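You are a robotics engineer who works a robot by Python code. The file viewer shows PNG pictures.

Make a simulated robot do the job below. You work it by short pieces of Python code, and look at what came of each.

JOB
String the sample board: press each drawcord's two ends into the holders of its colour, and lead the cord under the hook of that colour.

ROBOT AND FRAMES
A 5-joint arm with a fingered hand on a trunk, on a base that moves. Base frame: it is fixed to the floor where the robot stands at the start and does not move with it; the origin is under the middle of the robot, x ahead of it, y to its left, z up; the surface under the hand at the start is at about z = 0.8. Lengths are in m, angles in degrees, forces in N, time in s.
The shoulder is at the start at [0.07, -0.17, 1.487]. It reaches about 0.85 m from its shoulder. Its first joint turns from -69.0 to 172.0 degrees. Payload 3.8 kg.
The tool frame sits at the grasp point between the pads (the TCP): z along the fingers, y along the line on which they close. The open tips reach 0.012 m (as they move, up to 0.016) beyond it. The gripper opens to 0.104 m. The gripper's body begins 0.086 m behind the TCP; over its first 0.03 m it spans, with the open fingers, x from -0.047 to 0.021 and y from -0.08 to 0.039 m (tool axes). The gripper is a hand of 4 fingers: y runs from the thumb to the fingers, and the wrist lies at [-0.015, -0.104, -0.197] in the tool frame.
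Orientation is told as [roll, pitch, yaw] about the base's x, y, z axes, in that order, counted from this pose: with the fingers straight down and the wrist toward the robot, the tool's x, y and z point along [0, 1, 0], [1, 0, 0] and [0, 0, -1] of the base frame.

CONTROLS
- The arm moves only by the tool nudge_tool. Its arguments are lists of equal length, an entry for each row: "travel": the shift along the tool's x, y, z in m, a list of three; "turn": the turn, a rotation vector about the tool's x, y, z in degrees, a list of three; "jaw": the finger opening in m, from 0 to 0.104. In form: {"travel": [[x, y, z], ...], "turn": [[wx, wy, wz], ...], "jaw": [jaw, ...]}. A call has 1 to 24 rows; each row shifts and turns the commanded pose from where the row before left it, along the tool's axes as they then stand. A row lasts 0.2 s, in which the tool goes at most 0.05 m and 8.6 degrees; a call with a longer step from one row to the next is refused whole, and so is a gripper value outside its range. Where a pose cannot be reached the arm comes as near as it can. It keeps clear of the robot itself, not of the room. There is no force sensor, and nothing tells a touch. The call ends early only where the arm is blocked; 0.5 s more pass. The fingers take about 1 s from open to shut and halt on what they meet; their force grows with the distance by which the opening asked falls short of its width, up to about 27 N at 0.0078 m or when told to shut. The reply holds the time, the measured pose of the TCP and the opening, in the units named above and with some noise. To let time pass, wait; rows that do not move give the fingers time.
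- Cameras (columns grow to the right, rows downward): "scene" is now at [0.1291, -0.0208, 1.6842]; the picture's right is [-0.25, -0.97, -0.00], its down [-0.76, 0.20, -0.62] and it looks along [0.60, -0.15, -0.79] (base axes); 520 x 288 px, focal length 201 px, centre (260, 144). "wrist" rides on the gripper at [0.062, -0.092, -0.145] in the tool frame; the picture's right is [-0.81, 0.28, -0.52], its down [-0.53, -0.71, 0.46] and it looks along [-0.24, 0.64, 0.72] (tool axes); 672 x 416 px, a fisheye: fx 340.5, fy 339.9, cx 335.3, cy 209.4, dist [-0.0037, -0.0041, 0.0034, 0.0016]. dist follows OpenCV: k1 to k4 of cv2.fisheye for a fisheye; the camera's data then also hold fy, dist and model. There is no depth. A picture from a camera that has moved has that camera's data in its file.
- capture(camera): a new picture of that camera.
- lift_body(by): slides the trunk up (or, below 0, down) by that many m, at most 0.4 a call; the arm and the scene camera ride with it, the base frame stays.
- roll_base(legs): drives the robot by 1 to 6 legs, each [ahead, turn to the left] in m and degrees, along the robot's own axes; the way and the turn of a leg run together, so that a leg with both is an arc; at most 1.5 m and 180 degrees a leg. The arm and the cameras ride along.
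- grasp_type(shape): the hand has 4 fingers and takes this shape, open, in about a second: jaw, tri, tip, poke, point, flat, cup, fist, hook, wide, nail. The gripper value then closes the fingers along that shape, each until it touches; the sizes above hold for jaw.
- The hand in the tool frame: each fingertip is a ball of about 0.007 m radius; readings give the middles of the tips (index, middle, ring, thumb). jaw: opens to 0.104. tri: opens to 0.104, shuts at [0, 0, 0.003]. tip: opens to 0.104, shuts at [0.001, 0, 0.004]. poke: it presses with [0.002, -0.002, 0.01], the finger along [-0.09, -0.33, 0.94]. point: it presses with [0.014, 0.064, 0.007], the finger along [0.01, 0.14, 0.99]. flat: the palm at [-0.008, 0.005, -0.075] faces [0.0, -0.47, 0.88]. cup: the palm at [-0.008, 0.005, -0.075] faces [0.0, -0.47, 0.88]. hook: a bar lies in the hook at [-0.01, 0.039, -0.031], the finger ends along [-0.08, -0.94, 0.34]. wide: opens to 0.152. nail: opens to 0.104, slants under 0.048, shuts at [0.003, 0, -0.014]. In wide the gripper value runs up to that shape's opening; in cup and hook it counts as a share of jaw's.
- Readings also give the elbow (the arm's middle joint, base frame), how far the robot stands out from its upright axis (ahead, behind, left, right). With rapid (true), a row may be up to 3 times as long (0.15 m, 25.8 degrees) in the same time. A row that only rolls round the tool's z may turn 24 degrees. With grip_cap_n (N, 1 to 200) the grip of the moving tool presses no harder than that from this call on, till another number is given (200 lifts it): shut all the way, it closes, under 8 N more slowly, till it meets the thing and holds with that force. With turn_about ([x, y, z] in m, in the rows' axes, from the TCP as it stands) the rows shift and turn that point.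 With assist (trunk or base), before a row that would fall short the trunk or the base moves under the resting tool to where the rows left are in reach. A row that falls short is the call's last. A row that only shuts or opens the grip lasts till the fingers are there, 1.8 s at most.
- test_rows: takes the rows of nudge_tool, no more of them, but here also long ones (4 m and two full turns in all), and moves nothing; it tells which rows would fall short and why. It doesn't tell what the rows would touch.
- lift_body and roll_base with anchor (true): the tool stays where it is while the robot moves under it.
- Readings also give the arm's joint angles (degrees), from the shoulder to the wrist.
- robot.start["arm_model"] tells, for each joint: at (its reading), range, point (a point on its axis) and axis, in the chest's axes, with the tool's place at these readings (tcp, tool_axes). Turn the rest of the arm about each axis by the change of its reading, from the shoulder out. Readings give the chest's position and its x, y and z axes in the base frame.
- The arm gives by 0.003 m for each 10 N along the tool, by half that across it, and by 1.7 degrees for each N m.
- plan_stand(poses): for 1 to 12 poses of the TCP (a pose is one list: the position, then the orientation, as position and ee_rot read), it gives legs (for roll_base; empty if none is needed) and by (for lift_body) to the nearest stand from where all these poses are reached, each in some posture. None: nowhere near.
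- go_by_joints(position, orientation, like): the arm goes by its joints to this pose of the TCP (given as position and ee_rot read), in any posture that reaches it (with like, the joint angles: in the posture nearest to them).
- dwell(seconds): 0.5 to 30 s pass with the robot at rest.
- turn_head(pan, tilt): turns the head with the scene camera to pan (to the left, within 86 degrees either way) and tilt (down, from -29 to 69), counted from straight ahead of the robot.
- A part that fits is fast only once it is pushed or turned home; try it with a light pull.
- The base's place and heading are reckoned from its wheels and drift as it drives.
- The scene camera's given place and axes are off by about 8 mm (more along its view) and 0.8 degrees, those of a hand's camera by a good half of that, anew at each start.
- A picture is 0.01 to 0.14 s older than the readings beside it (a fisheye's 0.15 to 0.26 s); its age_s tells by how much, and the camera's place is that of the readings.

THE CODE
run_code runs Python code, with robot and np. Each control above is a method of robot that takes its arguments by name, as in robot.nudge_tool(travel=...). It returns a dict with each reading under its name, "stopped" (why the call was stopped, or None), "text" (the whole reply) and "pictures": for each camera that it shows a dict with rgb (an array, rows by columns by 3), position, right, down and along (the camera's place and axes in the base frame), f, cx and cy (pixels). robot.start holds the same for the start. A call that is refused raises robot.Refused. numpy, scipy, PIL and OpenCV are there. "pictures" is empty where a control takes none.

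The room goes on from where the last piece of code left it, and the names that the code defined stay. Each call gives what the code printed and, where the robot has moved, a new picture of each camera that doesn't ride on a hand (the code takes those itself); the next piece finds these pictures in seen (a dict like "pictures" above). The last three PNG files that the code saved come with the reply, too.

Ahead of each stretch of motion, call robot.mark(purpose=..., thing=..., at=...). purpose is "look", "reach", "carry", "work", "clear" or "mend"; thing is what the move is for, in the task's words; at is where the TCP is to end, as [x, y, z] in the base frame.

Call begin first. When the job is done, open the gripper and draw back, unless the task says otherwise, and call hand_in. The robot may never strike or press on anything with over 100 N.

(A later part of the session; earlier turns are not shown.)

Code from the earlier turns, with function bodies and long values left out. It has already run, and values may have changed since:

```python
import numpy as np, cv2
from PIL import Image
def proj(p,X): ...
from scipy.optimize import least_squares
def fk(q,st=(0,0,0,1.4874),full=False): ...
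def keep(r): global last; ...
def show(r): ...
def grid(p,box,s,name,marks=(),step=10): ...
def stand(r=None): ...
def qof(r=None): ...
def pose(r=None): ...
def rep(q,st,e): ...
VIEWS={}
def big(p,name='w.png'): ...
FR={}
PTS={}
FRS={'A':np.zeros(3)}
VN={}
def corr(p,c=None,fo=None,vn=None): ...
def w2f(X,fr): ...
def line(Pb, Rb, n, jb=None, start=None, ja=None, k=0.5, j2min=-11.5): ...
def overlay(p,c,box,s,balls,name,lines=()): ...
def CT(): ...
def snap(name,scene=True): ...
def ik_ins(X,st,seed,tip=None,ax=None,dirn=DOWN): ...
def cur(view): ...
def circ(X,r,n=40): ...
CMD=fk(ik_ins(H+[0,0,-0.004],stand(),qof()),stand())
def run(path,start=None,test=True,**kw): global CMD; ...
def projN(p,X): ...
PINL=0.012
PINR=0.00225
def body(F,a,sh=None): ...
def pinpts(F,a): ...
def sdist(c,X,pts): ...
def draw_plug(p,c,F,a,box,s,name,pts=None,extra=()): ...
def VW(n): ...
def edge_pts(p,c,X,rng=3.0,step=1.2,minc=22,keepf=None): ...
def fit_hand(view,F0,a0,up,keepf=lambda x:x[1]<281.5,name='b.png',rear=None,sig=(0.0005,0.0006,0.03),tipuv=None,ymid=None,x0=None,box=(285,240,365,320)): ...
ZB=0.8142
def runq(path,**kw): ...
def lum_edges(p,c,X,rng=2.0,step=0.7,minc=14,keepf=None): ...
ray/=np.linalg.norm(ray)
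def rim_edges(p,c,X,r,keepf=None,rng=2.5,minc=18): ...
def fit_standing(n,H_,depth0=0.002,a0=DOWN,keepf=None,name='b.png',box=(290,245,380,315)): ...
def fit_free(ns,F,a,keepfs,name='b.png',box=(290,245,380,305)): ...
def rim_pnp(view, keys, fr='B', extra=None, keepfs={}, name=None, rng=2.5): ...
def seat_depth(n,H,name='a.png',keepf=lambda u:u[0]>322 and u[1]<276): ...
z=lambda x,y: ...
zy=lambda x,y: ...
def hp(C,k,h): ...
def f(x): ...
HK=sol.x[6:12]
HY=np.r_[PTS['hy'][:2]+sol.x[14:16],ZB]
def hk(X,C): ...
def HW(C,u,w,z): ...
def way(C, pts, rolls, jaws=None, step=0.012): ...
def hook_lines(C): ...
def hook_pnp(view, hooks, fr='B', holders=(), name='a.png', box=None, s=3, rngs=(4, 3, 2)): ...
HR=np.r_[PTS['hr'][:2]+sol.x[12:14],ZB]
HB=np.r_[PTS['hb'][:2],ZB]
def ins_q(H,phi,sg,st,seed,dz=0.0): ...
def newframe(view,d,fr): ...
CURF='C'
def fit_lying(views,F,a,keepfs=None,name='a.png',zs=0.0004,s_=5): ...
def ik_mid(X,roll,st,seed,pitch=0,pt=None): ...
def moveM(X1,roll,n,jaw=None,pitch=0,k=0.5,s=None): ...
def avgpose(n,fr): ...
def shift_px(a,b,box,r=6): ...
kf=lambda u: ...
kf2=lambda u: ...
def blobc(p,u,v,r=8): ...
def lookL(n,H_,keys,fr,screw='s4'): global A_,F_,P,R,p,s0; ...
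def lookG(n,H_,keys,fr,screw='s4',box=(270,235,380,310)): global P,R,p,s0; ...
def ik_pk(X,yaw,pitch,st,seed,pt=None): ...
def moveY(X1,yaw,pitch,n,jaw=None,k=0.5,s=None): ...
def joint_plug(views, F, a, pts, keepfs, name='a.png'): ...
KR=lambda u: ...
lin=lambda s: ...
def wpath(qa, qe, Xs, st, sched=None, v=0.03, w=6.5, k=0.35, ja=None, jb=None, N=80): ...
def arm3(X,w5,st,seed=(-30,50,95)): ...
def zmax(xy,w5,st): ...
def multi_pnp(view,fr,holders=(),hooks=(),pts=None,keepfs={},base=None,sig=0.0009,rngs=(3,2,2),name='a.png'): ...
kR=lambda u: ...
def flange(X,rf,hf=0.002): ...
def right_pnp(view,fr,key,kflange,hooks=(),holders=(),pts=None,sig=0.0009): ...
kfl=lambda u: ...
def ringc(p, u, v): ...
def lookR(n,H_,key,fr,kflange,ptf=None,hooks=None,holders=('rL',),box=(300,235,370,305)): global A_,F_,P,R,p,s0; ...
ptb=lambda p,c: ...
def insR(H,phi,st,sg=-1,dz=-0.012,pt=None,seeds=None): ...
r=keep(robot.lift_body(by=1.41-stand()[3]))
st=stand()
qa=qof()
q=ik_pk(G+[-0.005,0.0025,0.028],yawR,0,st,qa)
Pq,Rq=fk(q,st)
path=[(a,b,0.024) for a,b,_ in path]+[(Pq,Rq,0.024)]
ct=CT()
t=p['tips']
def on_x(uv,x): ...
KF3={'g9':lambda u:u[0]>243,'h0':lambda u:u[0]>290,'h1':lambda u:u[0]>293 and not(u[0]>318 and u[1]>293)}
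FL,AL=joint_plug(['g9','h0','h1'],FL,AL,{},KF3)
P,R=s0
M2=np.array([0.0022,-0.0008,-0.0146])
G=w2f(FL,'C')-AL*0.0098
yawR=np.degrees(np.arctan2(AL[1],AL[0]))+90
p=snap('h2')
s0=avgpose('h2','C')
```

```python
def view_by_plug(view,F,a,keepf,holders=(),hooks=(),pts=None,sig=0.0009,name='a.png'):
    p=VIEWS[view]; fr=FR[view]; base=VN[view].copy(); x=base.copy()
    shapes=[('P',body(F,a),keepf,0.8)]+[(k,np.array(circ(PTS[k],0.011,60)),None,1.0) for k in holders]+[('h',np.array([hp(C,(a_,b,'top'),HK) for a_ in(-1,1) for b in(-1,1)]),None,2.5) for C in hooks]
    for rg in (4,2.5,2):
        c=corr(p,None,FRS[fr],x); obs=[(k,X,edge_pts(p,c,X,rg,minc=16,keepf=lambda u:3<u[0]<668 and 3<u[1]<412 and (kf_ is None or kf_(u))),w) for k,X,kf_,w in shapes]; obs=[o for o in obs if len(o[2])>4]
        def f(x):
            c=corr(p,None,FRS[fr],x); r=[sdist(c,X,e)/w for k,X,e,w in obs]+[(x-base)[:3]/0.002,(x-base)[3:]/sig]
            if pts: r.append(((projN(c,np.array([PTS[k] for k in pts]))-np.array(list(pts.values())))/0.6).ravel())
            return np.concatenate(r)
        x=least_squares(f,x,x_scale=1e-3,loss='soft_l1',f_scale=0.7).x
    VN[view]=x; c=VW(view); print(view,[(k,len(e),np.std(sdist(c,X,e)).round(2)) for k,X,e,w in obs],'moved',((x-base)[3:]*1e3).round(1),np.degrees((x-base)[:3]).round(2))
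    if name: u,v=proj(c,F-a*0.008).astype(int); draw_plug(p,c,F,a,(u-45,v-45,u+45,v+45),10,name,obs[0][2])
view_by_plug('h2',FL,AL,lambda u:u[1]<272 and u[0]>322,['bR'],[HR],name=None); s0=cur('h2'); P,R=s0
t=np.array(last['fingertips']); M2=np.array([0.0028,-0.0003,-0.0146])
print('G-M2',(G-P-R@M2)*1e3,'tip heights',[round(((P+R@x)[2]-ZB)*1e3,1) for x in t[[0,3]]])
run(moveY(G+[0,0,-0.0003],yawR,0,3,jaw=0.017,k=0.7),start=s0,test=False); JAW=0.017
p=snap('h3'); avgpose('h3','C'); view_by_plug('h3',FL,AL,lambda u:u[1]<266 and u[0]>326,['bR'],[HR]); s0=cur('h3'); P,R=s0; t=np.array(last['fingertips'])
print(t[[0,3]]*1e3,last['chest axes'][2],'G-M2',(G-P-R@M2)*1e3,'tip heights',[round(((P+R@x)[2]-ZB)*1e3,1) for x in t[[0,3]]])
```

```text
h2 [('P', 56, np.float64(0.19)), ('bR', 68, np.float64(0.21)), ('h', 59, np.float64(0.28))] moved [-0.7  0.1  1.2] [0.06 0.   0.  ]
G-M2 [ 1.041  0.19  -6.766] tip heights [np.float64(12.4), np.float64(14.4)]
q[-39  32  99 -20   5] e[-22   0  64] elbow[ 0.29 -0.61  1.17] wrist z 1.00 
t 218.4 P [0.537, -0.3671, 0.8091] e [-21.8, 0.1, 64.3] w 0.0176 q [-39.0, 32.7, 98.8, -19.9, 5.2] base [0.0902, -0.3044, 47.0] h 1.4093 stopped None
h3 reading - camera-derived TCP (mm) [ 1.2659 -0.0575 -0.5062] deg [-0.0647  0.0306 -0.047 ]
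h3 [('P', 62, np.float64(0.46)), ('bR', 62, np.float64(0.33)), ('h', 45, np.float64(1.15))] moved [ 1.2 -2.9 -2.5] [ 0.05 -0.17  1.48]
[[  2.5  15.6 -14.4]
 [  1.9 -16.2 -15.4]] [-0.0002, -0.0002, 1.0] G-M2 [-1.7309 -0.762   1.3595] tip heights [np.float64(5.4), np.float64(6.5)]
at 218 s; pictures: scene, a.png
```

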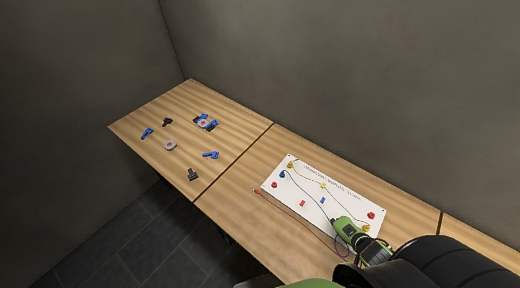

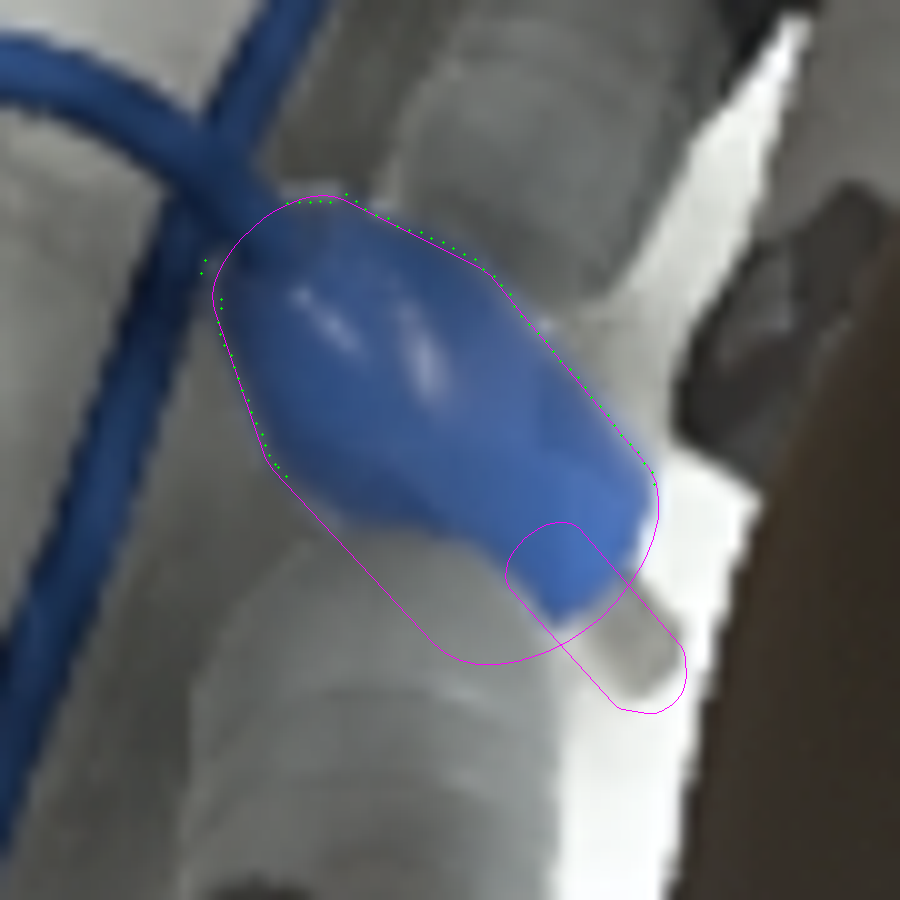

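```python
avgpose('h3','C'); multi_pnp('h3','C',['bR'],[HR],None,{},name=None); s0=cur('h3'); P,R=s0
print('cmd',CMD[0],'read',pose()[0],'cam',p['P'],'fk',fk(qof(),stand())[0],'pnp',P)
kN=lambda u:(u[1]<266 and u[0]>328) or (u[0]>362 and u[1]<276)
F3,A3=fit_lying(['h3'],FL,AL,{'h3':kN},s_=11); G3=w2f(F3,'C')-A3*0.0098
print('G-M2',(G3-P-R@M2)*1e3,'tip heights',[round(((P+R@x)[2]-ZB)*1e3,1) for x in t[[0,3]]]); big(p)
```

```text
h3 [('bR', 60, np.float64(0.23)), ('h', 60, np.float64(0.23))] moved [ 0.3  1.1 -0.7] [-0.06 -0.    0.01]
cmd [ 0.5344 -0.3679  0.8082] read [ 0.537  -0.3671  0.8091] cam [ 0.5357 -0.367   0.8096] fk [ 0.5355 -0.3689  0.8097] pnp [ 0.5359 -0.3667  0.8084]
front [ 0.537  -0.3664  0.8209] heading -26.2 rms [np.float64(0.29)]
G-M2 [-0.0829  0.1495  0.0535] tip heights [np.float64(6.6), np.float64(7.8)]
at 218 s; pictures: a.png, w.png
```

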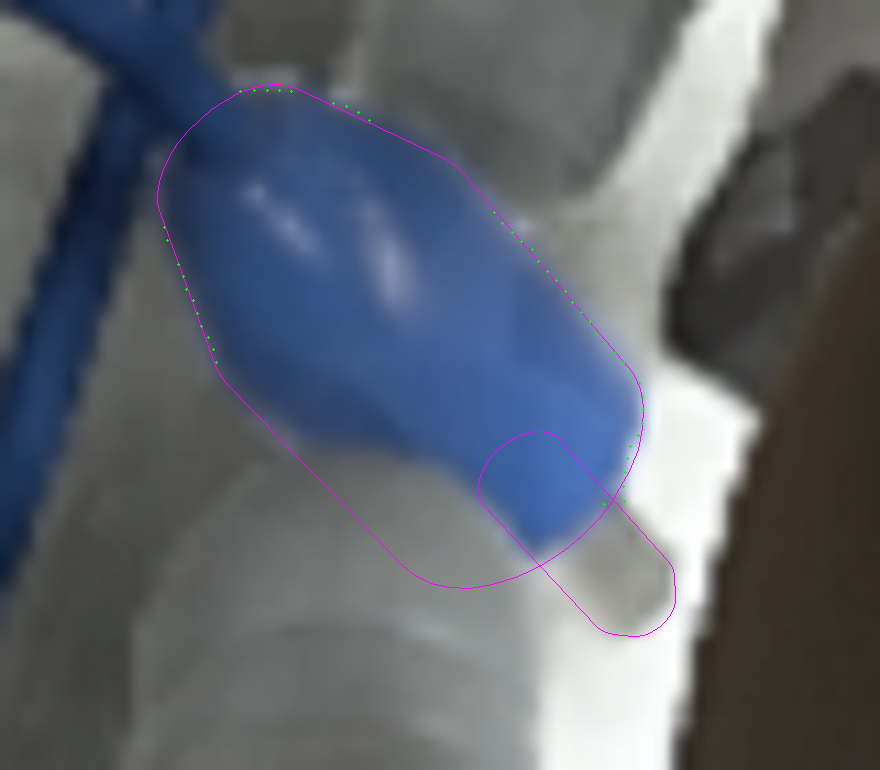

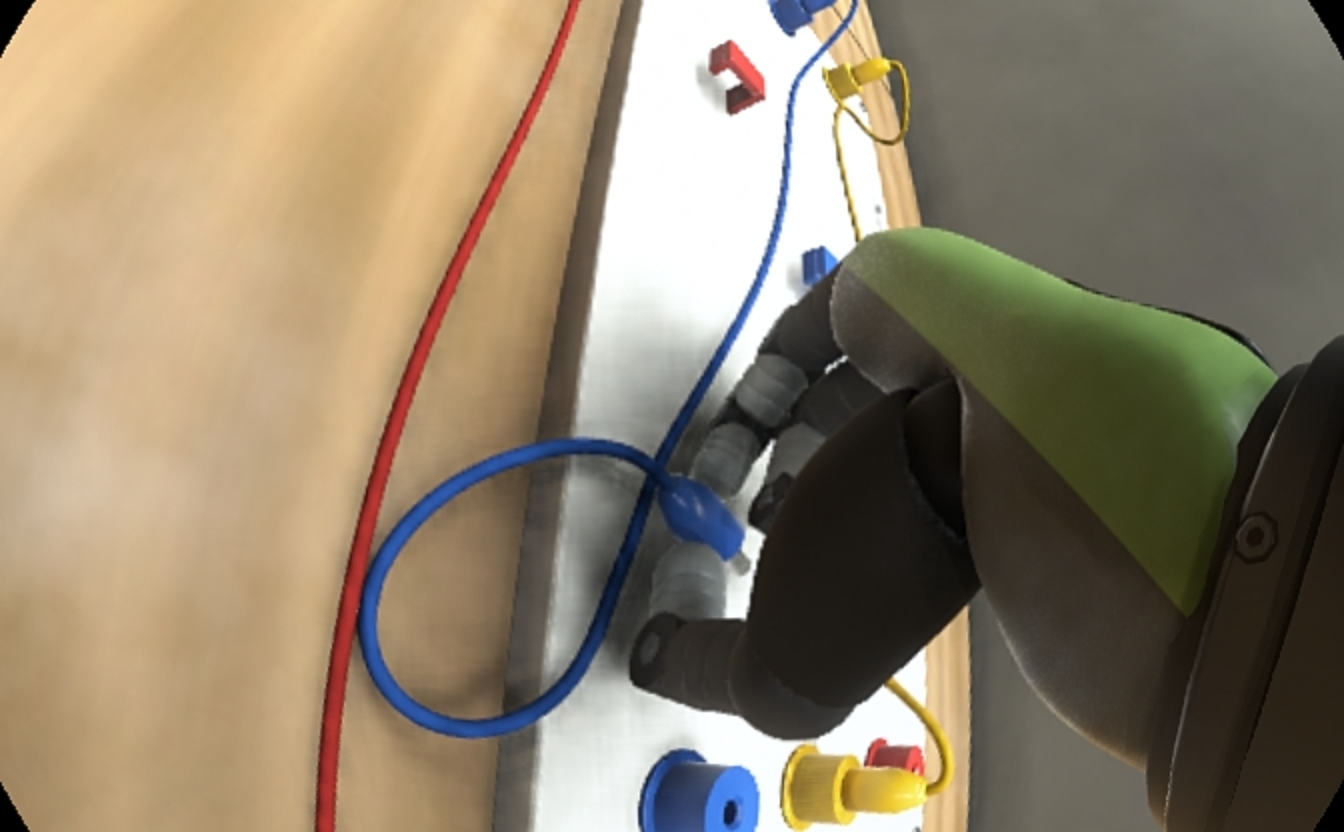

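```python
F0=R.T@(w2f(F3,'C')-P); a0=R.T@A3; UP=R.T@[0,0,1.]; print(F0*1e3,a0)
run([(CMD[0],CMD[1],0.0)]*2,start=CMD,test=False,grip_cap_n=8); JAW=0.0
p=snap('h4'); t=np.array(last['fingertips']); print(t[[0,3]]*1e3)
def rel(F,A,t):
    m=(t[0]+t[3])/2; d=F+A*((m-F)@A)-m; print('   pinch behind face %.1f  plug up %.1f  y %.1f  sep %.1f'%((F-m)@A*1e3,d@UP*1e3,d[1]*1e3,(t[0,1]-t[3,1])*1e3))
kN=lambda u:(u[1]<261 and u[0]>329) or (u[0]>364 and u[1]<274)
bN=(320,225,390,295)
F_,A_=fit_hand('h4',F0,a0,UP,keepf=kN,sig=(0.001,0.001,0.05),ymid=(t[0,1]+t[3,1])/2,box=bN,name='a.png'); rel(F_,A_,t)
X=CMD[0]+CMD[1]@M2
run(moveY(X+[0,0,0.016],yawR,0,3,s=CMD,k=0.7),start=CMD,test=False)
p=snap('h5'); t=np.array(last['fingertips']); print(t[[0,3]]*1e3)
F_,A_=fit_hand('h5',F0,a0,UP,keepf=kN,sig=(0.001,0.002,0.08),ymid=(t[0,1]+t[3,1])/2,box=bN,name='b.png'); rel(F_,A_,t)
```

```text
[ -6.1875  -0.2899 -11.0579] [-0.9283 -0.0091  0.3718]
t 219.4 P [0.5365, -0.3672, 0.8085] e [-21.7, -0.1, 64.3] w 0.012 q [-39.0, 32.7, 98.9, -19.7, 5.3] base [0.0903, -0.3044, 47.0] h 1.4091 stopped None
h4 reading - camera-derived TCP (mm) [ 0.4455 -0.8143 -1.0812] deg [ 0.1025  0.0506 -0.0659]
[[  3.1  12.4 -14.5]
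 [  3.3 -13.  -16. ]]
h4 d(mm) [-0.  -0.3 -0.3] deg [-1.3  1.8] bias -0.09 centre [  2.8  -0.5 -14.3] axis [-0.9389 -0.0316  0.3429] tip [-17.4  -1.2  -6.9] rms 0.26
   pinch behind face 10.2  plug up -0.7  y -0.2  sep 25.4
q[-41  35 102 -22   8] e[-21   0  64] elbow[ 0.29 -0.62  1.18] wrist z 1.01 
t 220.5 P [0.5359, -0.3676, 0.8246] e [-21.0, 0.0, 64.4] w 0.0096 q [-40.9, 35.2, 102.1, -21.4, 8.3] base [0.0902, -0.3044, 47.0] h 1.4092 stopped None
h5 reading - camera-derived TCP (mm) [ 0.4234 -0.7081  1.9514] deg [0.0328 0.0278 0.0176]
[[  3.2  12.1 -14.2]
 [  1.8 -12.7 -14.5]]
h5 d(mm) [ 0.1 -0.4 -1.3] deg [ 3.5 -3. ] bias -0.02 centre [  3.   -0.6 -13.4] axis [-0.9067  0.0527  0.4185] tip [-16.5   0.5  -4.4] rms 0.25
   pinch behind face 9.5  plug up -1.1  y -0.3  sep 24.8
at 220 s; pictures: scene, a.png, b.png
```

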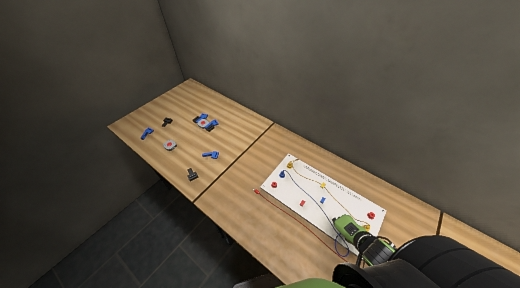

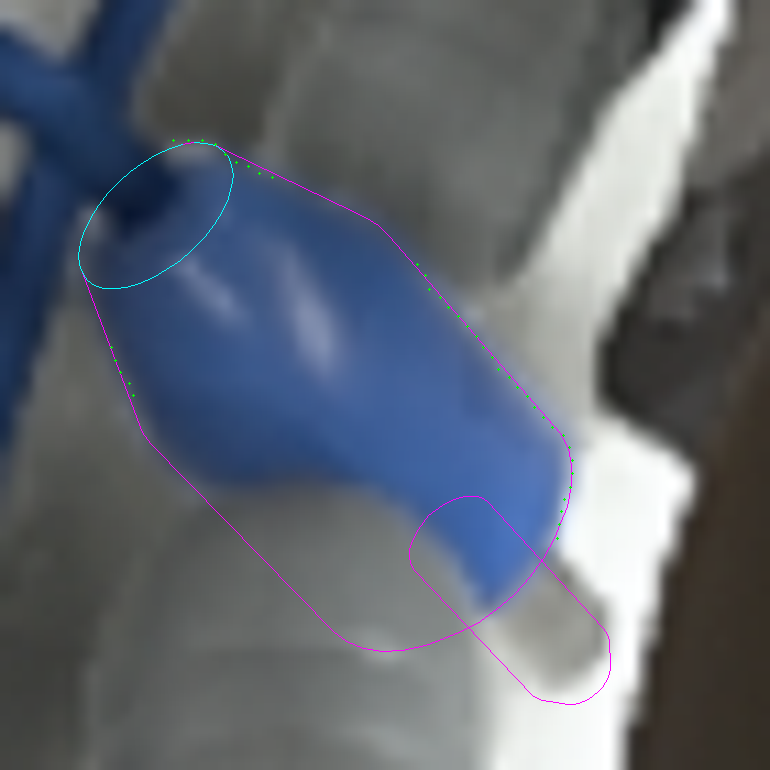

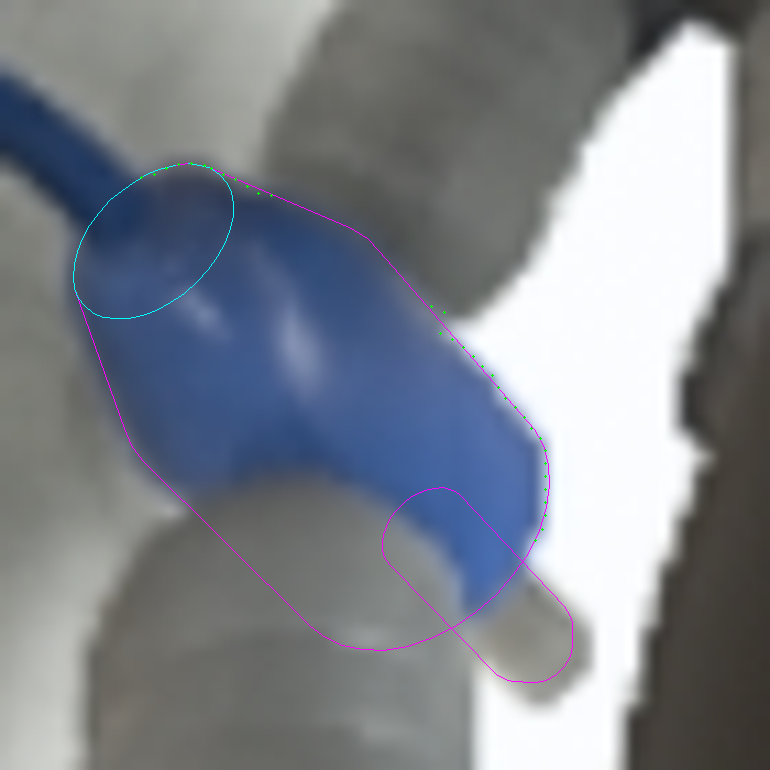

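```python
p=snap('h6'); avgpose('h6','C'); big(p,'w.png'); grid(p,(310,215,400,305),10,'b.png')
s=VIEWS['h6s']; Image.fromarray(s['rgb']).resize((1560,864),Image.BICUBIC).save('s.png')
print(last['text'][:1500]); print(stand(),qof(),CMD[0])
```

```text
h6 reading - camera-derived TCP (mm) [ 0.4234 -0.7081  1.9514] deg [0.0328 0.0278 0.0176]
clock: 220.5
position: [0.5359, -0.3676, 0.8246]
ee_rot: [-21.0, 0.0, 64.4]
gripper_width: 0.0096
shape: nail
fingertips: [[0.0032, 0.0121, -0.0142], [-0.0087, -0.0026, -0.0554], [-0.0251, -0.0046, -0.0633], [0.0018, -0.0127, -0.0145]]
joint angles: [-40.9, 35.2, 0.0, 102.1, 0.0, -21.4, 8.3]
elbow: [0.2945, -0.6188, 1.179]
joints allow a turn about the tool's z of: [0.0, 0.0]
trunk travel left (down, up): [-0.861, 0.079]
robot x, y, heading: [0.0902, -0.3044, 47.0]
stands out: [0.308, 0.272, 0.309, 0.434]
chest position: [0.0885, -0.3049, 1.4092]
chest axes: [[0.6826, 0.7308, 0.0], [-0.7308, 0.6826, 0.0002], [0.0002, -0.0001, 1.0]]
head pan, tilt: [-14.4, 51.9]
(0.0885, -0.3049, np.float64(46.953153216147776), 1.4092) [-40.9  35.2 102.1 -21.4   8.3] [ 0.5343 -0.3678  0.8241]
at 220 s; pictures: w.png, b.png, s.png
```

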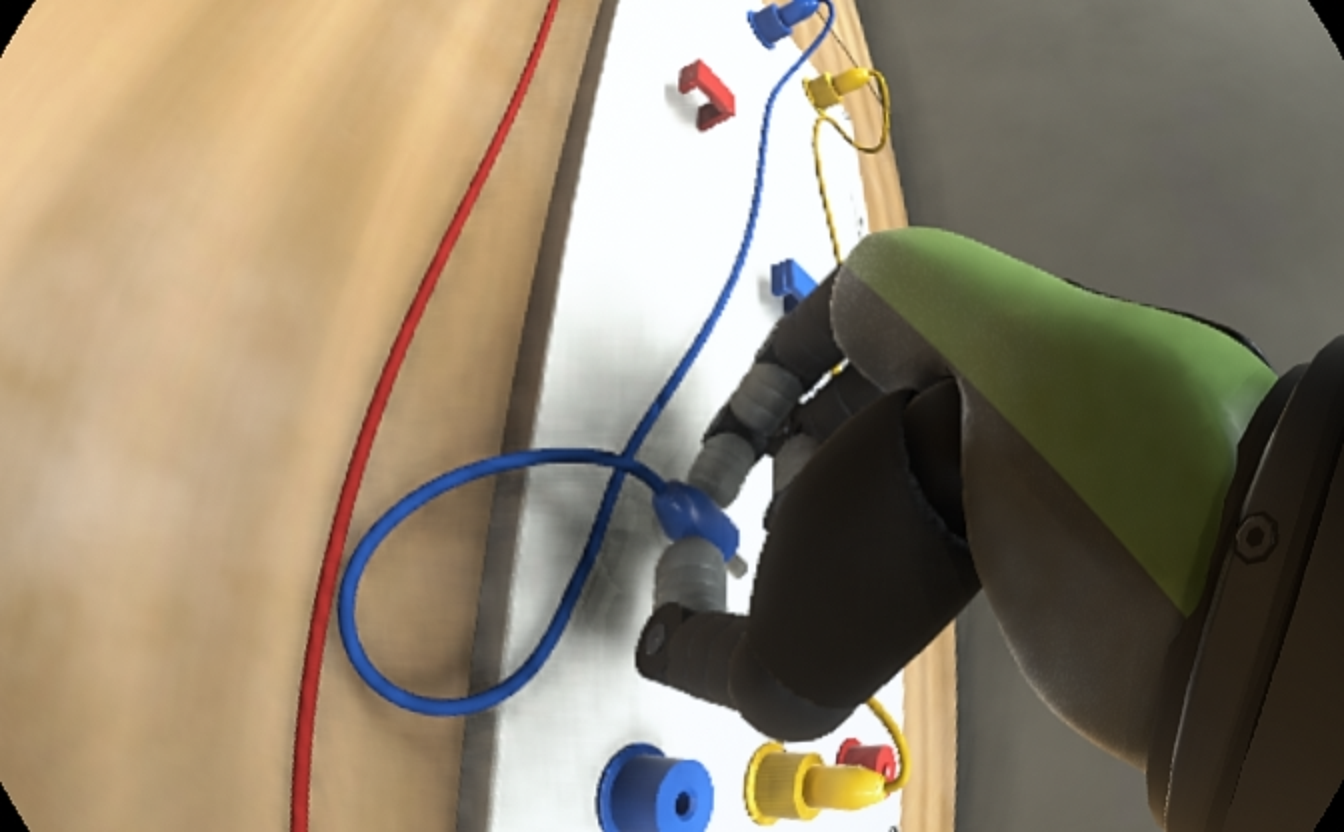

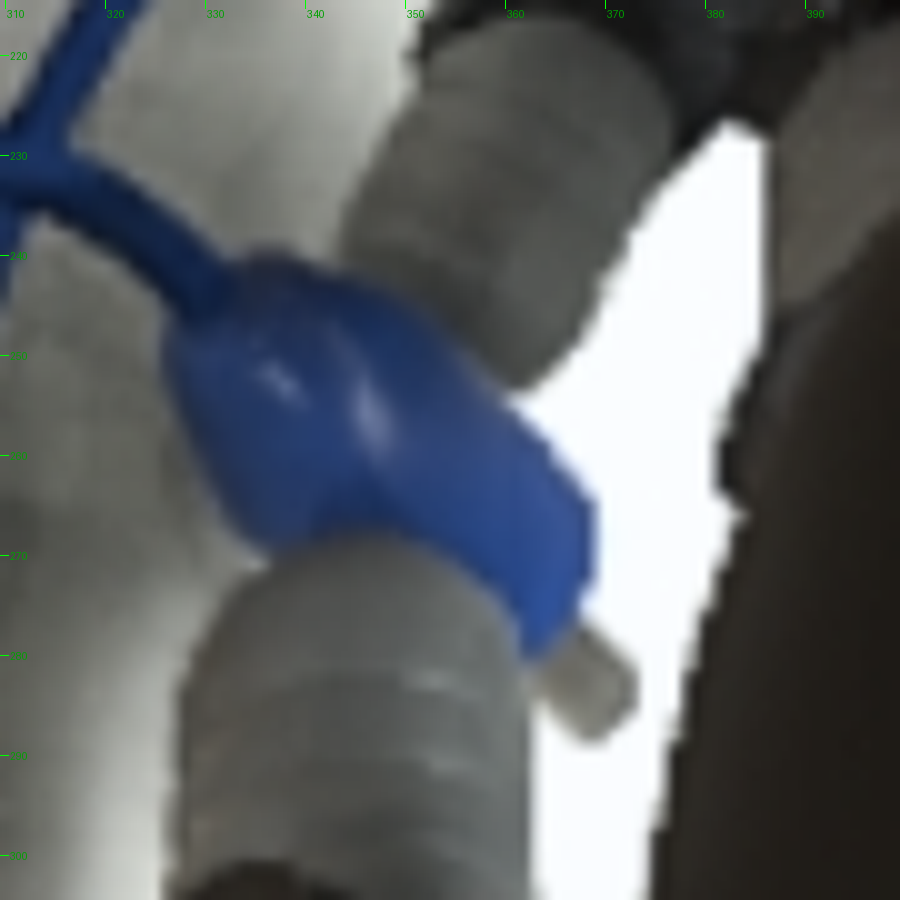

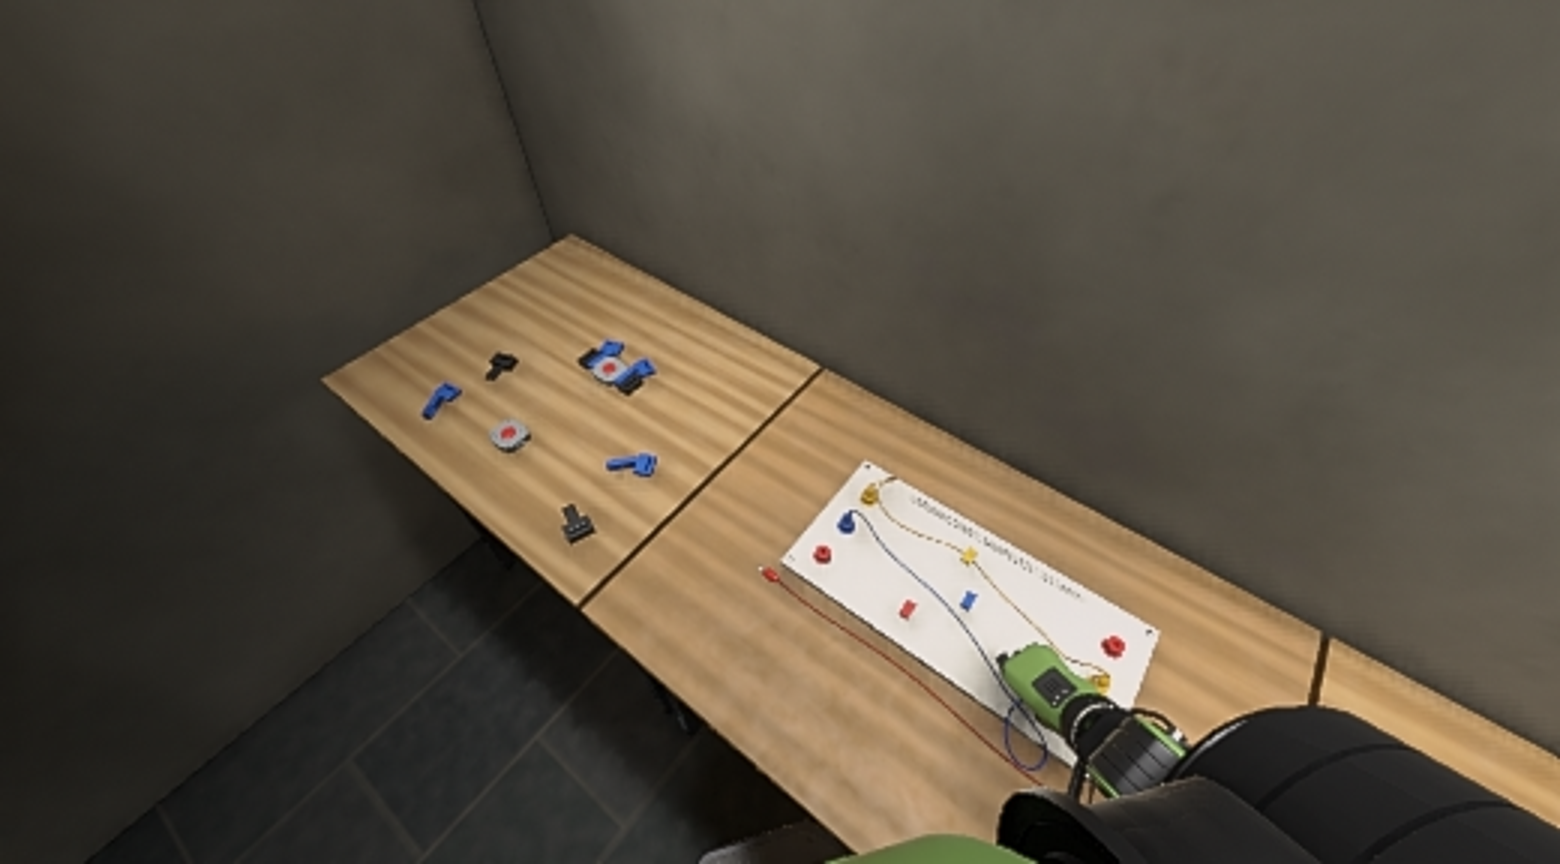

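```python
def fit_bp(view,F0,a0,kb,kp,ymid=None,name='b.png',box=(315,225,385,297),sy=0.0006,rngs=(3.5,2.5,2,2)):
    p=VIEWS[view]; ct=CT(); up=np.cross(a0,[0,1,0]); up/=np.linalg.norm(up); side=np.cross(up,a0)
    def un(x):
        a=a0+side*x[3]+up*x[4]; a/=np.linalg.norm(a); C=F0-a0*0.0095+a0*x[0]+side*x[1]+up*x[2]; return C+a*0.0095,a,C
    x=np.zeros(6); t=p['tips']; ym=(t[0,1]+t[3,1])/2 if ymid is None else ymid
    for rng in rngs:
        F,a,C=un(x); pb=edge_pts(p,ct,body(F,a),rng,keepf=kb,minc=18); pp=edge_pts(p,ct,pinpts(F,a),rng,step=0.7,keepf=kp).reshape(-1,2) if kp else np.zeros((0,2))
        def f(x):
            F,a,C=un(x); r=[(sdist(ct,body(F,a),pb)-x[5])*1.0,[x[5]/0.25,(C[1]-ym)/sy,x[3]/0.1,x[4]/0.2]]
            if len(pp): r.append((sdist(ct,pinpts(F,a),pp)-x[5])*1.0)
            return np.concatenate(r)
        x=least_squares(f,x,x_scale=[1e-3]*3+[.03,.03,.3],loss='soft_l1',f_scale=0.7).x
    F,a,C=un(x); print(view,'bias',round(x[5],2),'centre',(C*1e3).round(1),'axis',a.round(3),'tip',((F+a*PINL)*1e3).round(1),'rms',np.std(sdist(ct,body(F,a),pb)).round(2),np.std(sdist(ct,pinpts(F,a),pp)).round(2) if len(pp) else None)
    if name: draw_plug(p,ct,F,a,box,12,name,np.vstack([pb,pp]))
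    return F,a
kb=lambda u:not(u[1]>264 and 336<u[0]<363) and not(u[0]<334 and u[1]<247) and not (u[1]>276)
kp=lambda u:u[1]>278 and u[0]>362.5 and (u[0]+u[1])>646
F_,A_=fit_bp('h6',F0,a0,kb,kp); rel(F_,A_,p['tips'])
```

```text
h6 bias 0.1 centre [  2.6  -0.2 -12.5] axis [-0.933  0.006  0.359] tip [-17.5  -0.1  -4.8] rms 0.33 0.41
   pinch behind face 10.1  plug up -1.7  y 0.1  sep 24.8
at 220 s; pictures: b.png
```

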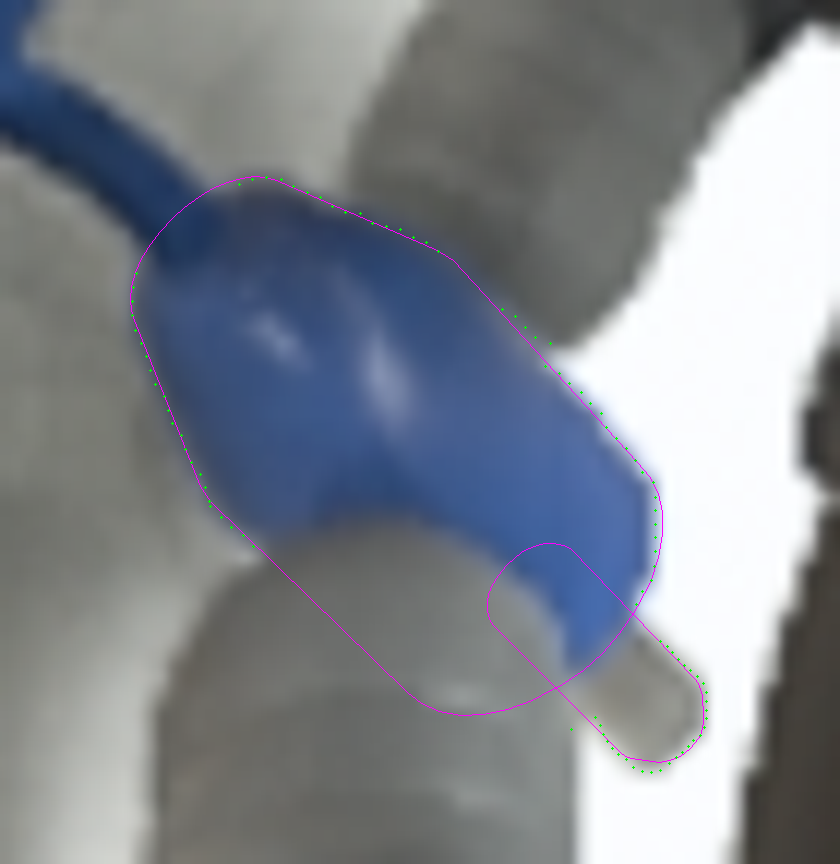

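```python
FT,AXT=F_,A_; TIP=FT+AXT*PINL; UP=np.cross([0,1,0],AXT); UP*=-np.sign(UP[2]); UP/=np.linalg.norm(UP); print(UP)
HBR=w2f(PTS['bR'],'C'); st=stand(); qa=qof()
qe=ik_ins(HBR+[0,0,0.005],st,np.array([-33,35,46,62,107.])); print(rep(qe,st,0))
qh=ik_ins(HBR+[0,0,0.022],st,qe); print(rep(qh,st,0))
for s_ in np.linspace(0,1,9):
    q=qa+(qh-qa)*s_; P,R=fk(q,st); print(round(s_,2),(P+R@M2).round(3),(R@AXT).round(2),rep(q,st,0))
```

```text
[-0.3591  0.     -0.9333]
q[-33  34  49  60 107] e[69  0  7] elbow[ 0.31 -0.59  1.16] wrist z 0.91 
q[-36  37  54  59 108] e[69  0 10] elbow[ 0.32 -0.61  1.17] wrist z 0.92 
0.0 [ 0.528 -0.366  0.836] [ 0.9  -0.43 -0.  ] q[-41  35 102 -21   8] e[-21   0  64] elbow[ 0.29 -0.62  1.18] wrist z 1.01 
0.12 [ 0.533 -0.366  0.827] [ 0.84 -0.52 -0.15] q[-40  35  96 -11  21] e[-13  -7  57] elbow[ 0.3  -0.62  1.18] wrist z 1.00 
0.25 [ 0.537 -0.367  0.822] [ 0.76 -0.57 -0.31] q[-40  36  90  -1  33] e[ -2 -12  48] elbow[ 0.3  -0.62  1.18] wrist z 0.98 
0.38 [ 0.539 -0.371  0.821] [ 0.66 -0.57 -0.48] q[-39  36  84   9  46] e[  9 -16  40] elbow[ 0.3  -0.61  1.18] wrist z 0.96 
0.5 [ 0.54  -0.378  0.824] [ 0.55 -0.53 -0.65] q[-38  36  78  19  58] e[ 21 -16  31] elbow[ 0.31 -0.61  1.18] wrist z 0.95 
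0.62 [ 0.539 -0.388  0.832] [ 0.43 -0.44 -0.79] q[-38  36  72  29  70] e[ 34 -15  23] elbow[ 0.31 -0.61  1.17] wrist z 0.94 
0.75 [ 0.537 -0.4    0.843] [ 0.29 -0.31 -0.9 ] q[-37  36  66  39  83] e[ 46 -11  17] elbow[ 0.31 -0.61  1.17] wrist z 0.93 
0.88 [ 0.533 -0.415  0.857] [ 0.15 -0.16 -0.98] q[-37  37  60  49  95] e[58 -6 12] elbow[ 0.31 -0.61  1.17] wrist z 0.93 
1.0 [ 0.528 -0.433  0.875] [ 0.  0. -1.] q[-36  37  54  59 108] e[69  0 10] elbow[ 0.32 -0.61  1.17] wrist z 0.92
at 220 s; pictures: none, as the robot has not moved
```

```python
HANDN=np.array([[0.003,0.012,-0.014],[0.003,0.033,-0.03],[0.003,0.04,-0.055],[0.002,-0.013,-0.014],[0.0,-0.04,-0.03],[0,-0.055,-0.06],[-0.009,-0.003,-0.055],[-0.025,-0.005,-0.063],[-0.02,0.03,-0.04],[-0.038,0.025,-0.05],[-0.04,0.035,-0.08],[0.018,0.035,-0.09],[-0.04,-0.07,-0.10],[0.018,-0.07,-0.10],[-0.04,0.03,-0.12],[0.018,0.03,-0.12]])
def clear(path,obs,pts=HANDN):
    out=[]
    for P,R,j in path:
        X=P+pts@R.T; d=[np.min(np.linalg.norm(X[:,None]-o[None],axis=2)) for o in obs]; out.append([X[:,2].min()]+d)
    return np.array(out)
col=lambda k,top=0.885:np.array([np.r_[w2f(PTS[k],CURF)[:2],z] for z in np.arange(0.815,top,0.005)])
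Pe,Re=fk(qe,st); print(Pe,Pe+Re@M2)
path,qs=wpath(qa,qe,[np.array([0.533,-0.368,0.852]),np.array([0.524,-0.385,0.882]),Pe+[-0.001,0.002,0.022]],st,sched=[qa[3:]+(qe[3:]-qa[3:])*f for f in (0.12,0.55,0.97)],v=0.02,w=6.0,ja=0,jb=0)
cl=clear(path,[col('yR')])
for (P,R,j),q,c_ in zip(path,qs,cl): print((P+R@TIP).round(3),(R@AXT).round(2),q.round(),c_.round(3))
```

```text
[ 0.5271 -0.4205  0.8497] [ 0.5283 -0.4331  0.8576]
rows 19 worst mm 0.0 q min [-52.  34.  49. -21.   8.] max [-33.  54. 104.  60. 107.]
[ 0.548 -0.374  0.848] [ 0.91 -0.4  -0.02] [-43.  38. 104. -18.  12.] [0.849 0.085]
[ 0.547 -0.375  0.858] [ 0.92 -0.39 -0.08] [-46.  42. 104. -13.  18.] [0.861 0.084]
[ 0.546 -0.377  0.867] [ 0.92 -0.37 -0.16] [-48.  46. 104.  -7.  25.] [0.87  0.083]
[ 0.544 -0.38   0.872] [ 0.9  -0.36 -0.24] [-50.  49. 102.  -1.  33.] [0.876 0.079]
[ 0.543 -0.383  0.876] [ 0.87 -0.35 -0.33] [-51.  52. 100.   4.  40.] [0.882 0.074]
[ 0.541 -0.386  0.878] [ 0.83 -0.35 -0.43] [-52.  53.  98.  10.  47.] [0.886 0.068]
[ 0.54 -0.39  0.88] [ 0.78 -0.35 -0.52] [-52.  54.  95.  15.  53.] [0.889 0.061]
[ 0.539 -0.394  0.88 ] [ 0.72 -0.35 -0.6 ] [-51.  54.  92.  20.  59.] [0.891 0.053]
[ 0.537 -0.399  0.88 ] [ 0.65 -0.34 -0.68] [-51.  53.  89.  25.  65.] [0.892 0.044]
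[ 0.536 -0.403  0.879] [ 0.57 -0.33 -0.75] [-50.  51.  85.  30.  71.] [0.893 0.035]
[ 0.535 -0.407  0.877] [ 0.49 -0.31 -0.81] [-49.  50.  82.  34.  76.] [0.892 0.027]
[ 0.534 -0.411  0.875] [ 0.41 -0.28 -0.87] [-47.  48.  78.  38.  81.] [0.891 0.021]
[ 0.533 -0.415  0.872] [ 0.34 -0.24 -0.91] [-45.  46.  74.  42.  86.] [0.89 0.02]
[ 0.532 -0.418  0.869] [ 0.26 -0.2  -0.94] [-44.  44.  70.  46.  91.] [0.885 0.024]
[ 0.531 -0.422  0.867] [ 0.19 -0.15 -0.97] [-42.  42.  66.  50.  95.] [0.877 0.023]
[ 0.53  -0.425  0.863] [ 0.13 -0.1  -0.99] [-40.  40.  62.  54.  99.] [0.869 0.026]
[ 0.529 -0.429  0.859] [ 0.07 -0.05 -1.  ] [-38.  39.  58.  57. 103.] [0.861 0.027]
[ 0.529 -0.433  0.848] [ 0.03 -0.02 -1.  ] [-35.  37.  53.  59. 106.] [0.847 0.027]
[ 0.528 -0.431  0.835] [ 0.  0. -1.] [-33.  34.  49.  60. 107.] [0.832 0.028]
at 220 s; pictures: none, as the robot has not moved
```

```python
robot.mark(purpose='carry',thing='blue drawcord, right end',at=[round(float(x),3) for x in Pe])
r=runq(path,grip_cap_n=8)
p=snap('h7'); avgpose('h7','C'); big(p,'w.png'); grid(p,(310,215,410,325),9,'b.png')
```

```text
t 224.6 P [0.5273, -0.4193, 0.8473] e [69.1, 0.2, 6.7] w 0.0096 q [-32.7, 34.1, 48.8, 60.1, 106.6] base [0.0902, -0.3044, 47.0] h 1.4092 stopped None
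h7 reading - camera-derived TCP (mm) [-1.0693 -0.6077 -2.3974] deg [ 0.0708  0.1568 -0.1251]
at 225 s; pictures: scene, w.png, b.png
```

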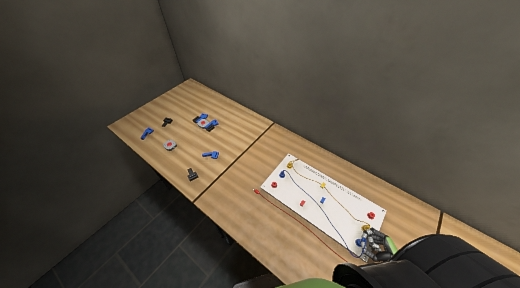

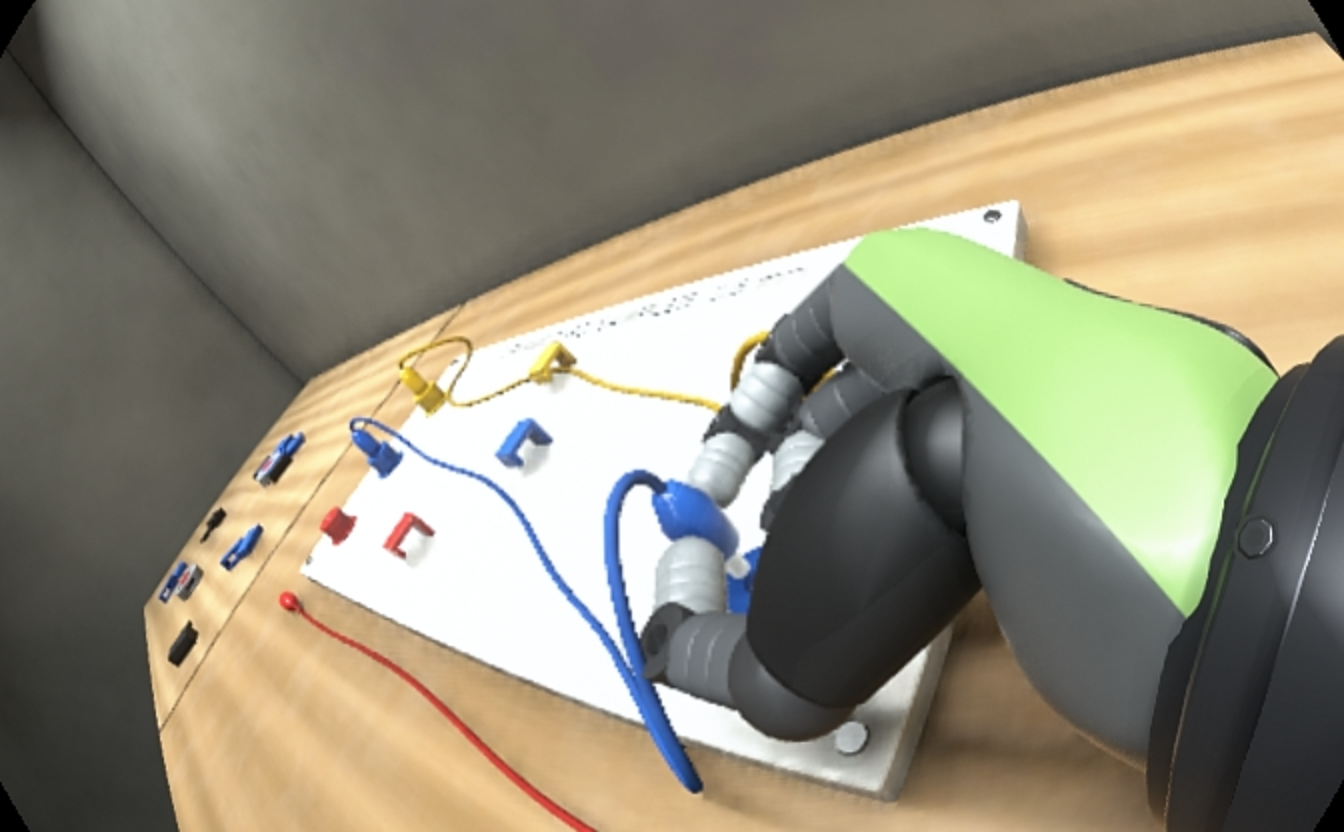

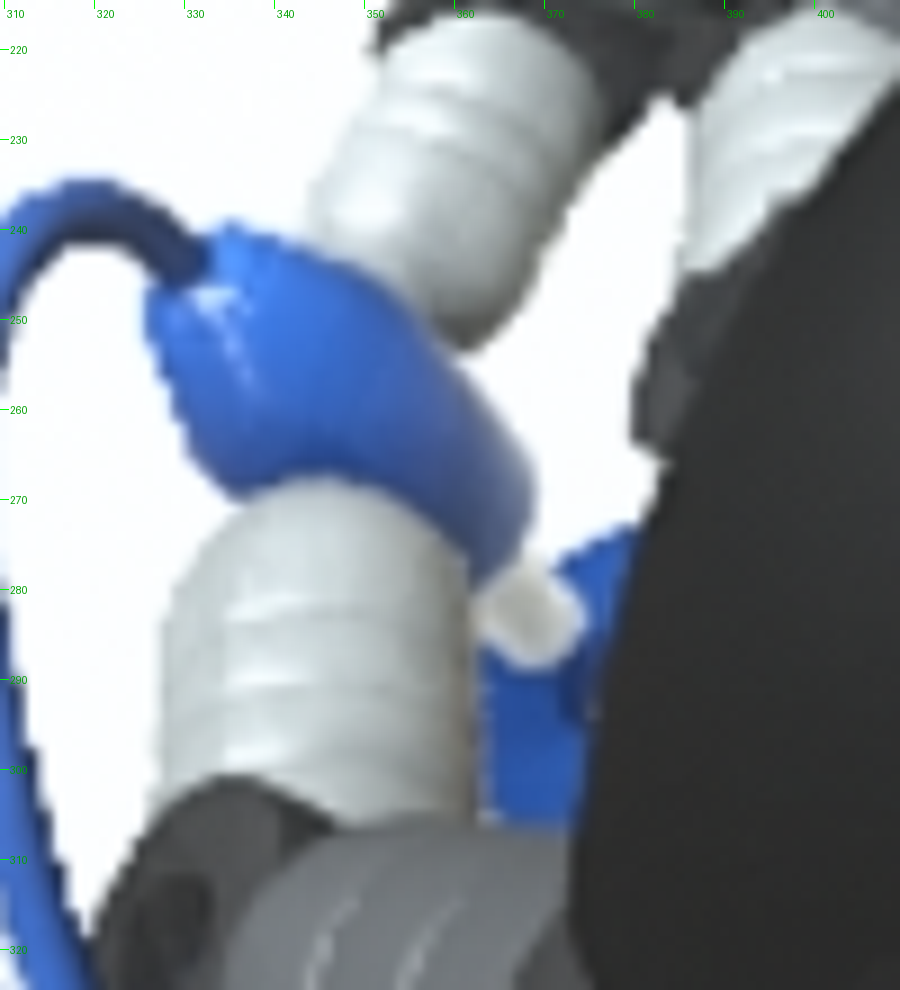

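```python
c=VW('h7')
for k in ('s1','s2','s3','s4'): print(k,PTS[k],proj(c,PTS[k]).round(1))
print(ringc(p,426,369),blobc(p,496,108,8))
grid(p,(400,345,460,405),8,'a.png',[proj(c,PTS['s3'])]); grid(p,(470,85,530,135),8,'b.png',[proj(c,PTS['s2'])])
```

```text
s1 [ 0.7381 -0.0323  0.8155] [226.3 181.7]
s2 [ 0.7007 -0.4785  0.8155] [493.8 108.7]
s3 [ 0.4928 -0.4615  0.8155] [422.7 369.9]
s4 [ 0.5306 -0.0148  0.8155] [153.3 280.7]
(np.float64(426.25), np.float64(366.0)) (495.85087719298247, 107.7719298245614)
at 225 s; pictures: a.png, b.png
```

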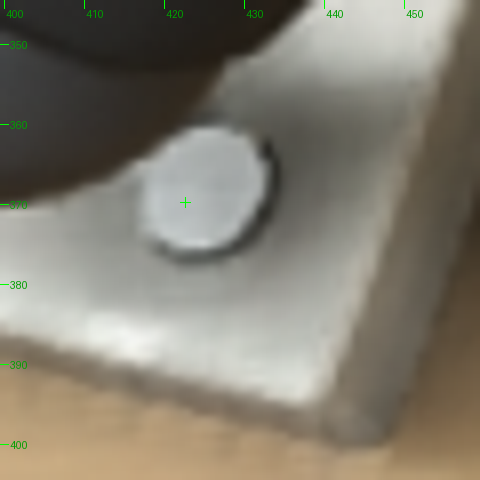

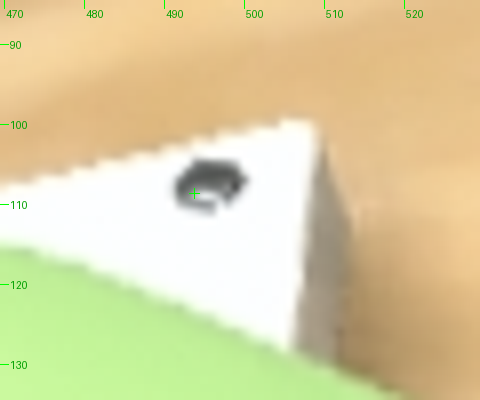

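```python
multi_pnp('h7','C',holders=('rL','bR'),hooks=(HY,HB,HR),pts={'s3':(425.6,368.6),'s2':(495.6,107.8)},keepfs={'bR':lambda u:370.5<u[0]<379 and u[1]<279})
s0=cur('h7'); P,R=s0
kb=lambda u:not(u[1]>264 and 336<u[0]<363) and not(u[0]<334 and u[1]<247) and not (u[1]>276)
F_,A_=fit_bp('h7',FT,AXT,kb,lambda u:u[1]>281 and u[0]>363 and (u[0]+u[1])>648,name='a.png')
print('cmd',((CMD[0]+CMD[1]@TIP-HBR)*1e3).round(1),'nominal',((P+R@TIP-HBR)*1e3).round(1),'tip',((P+R@(F_+A_*PINL)-HBR)*1e3).round(1),'axis',(R@A_).round(3))
def ovl(n,H,key,F,A,box=(345,255,400,315),s=15,name='b.png'):
    P,R=cur(n); T=P+R@(F+A*PINL); c=VW(n); W=lambda X:X-H+PTS[key]
    overlay(VIEWS[n],c,box,s,[],name,[(circ(PTS[key],0.011),(0,255,0)),(circ(PTS[key],0.003),(0,255,255)),(circ(W(np.r_[T[:2],H[2]]),PINR),(255,0,255)),([W(T),W(np.r_[T[:2],H[2]])],(255,0,0))])
ovl('h7',HBR,'bR',F_,A_)
```

```text
h7 [('rL', 27, np.float64(0.43)), ('bR', 8, np.float64(0.15)), ('h', 41, np.float64(0.5)), ('h', 42, np.float64(0.56)), ('h', 41, np.float64(0.76))] moved [-0.7  1.3 -0.2] [0.   0.02 0.03]
h7 bias 0.08 centre [  2.5  -0.2 -12.2] axis [-0.94  -0.016  0.342] tip [-17.7  -0.5  -4.9] rms 0.4 0.58
cmd [-0.  0.  5.] nominal [-0.4  2.2  4.3] tip [-0.8  2.   4.1] axis [-0.015 -0.019 -1.   ]
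at 225 s; pictures: a.png, b.png
```

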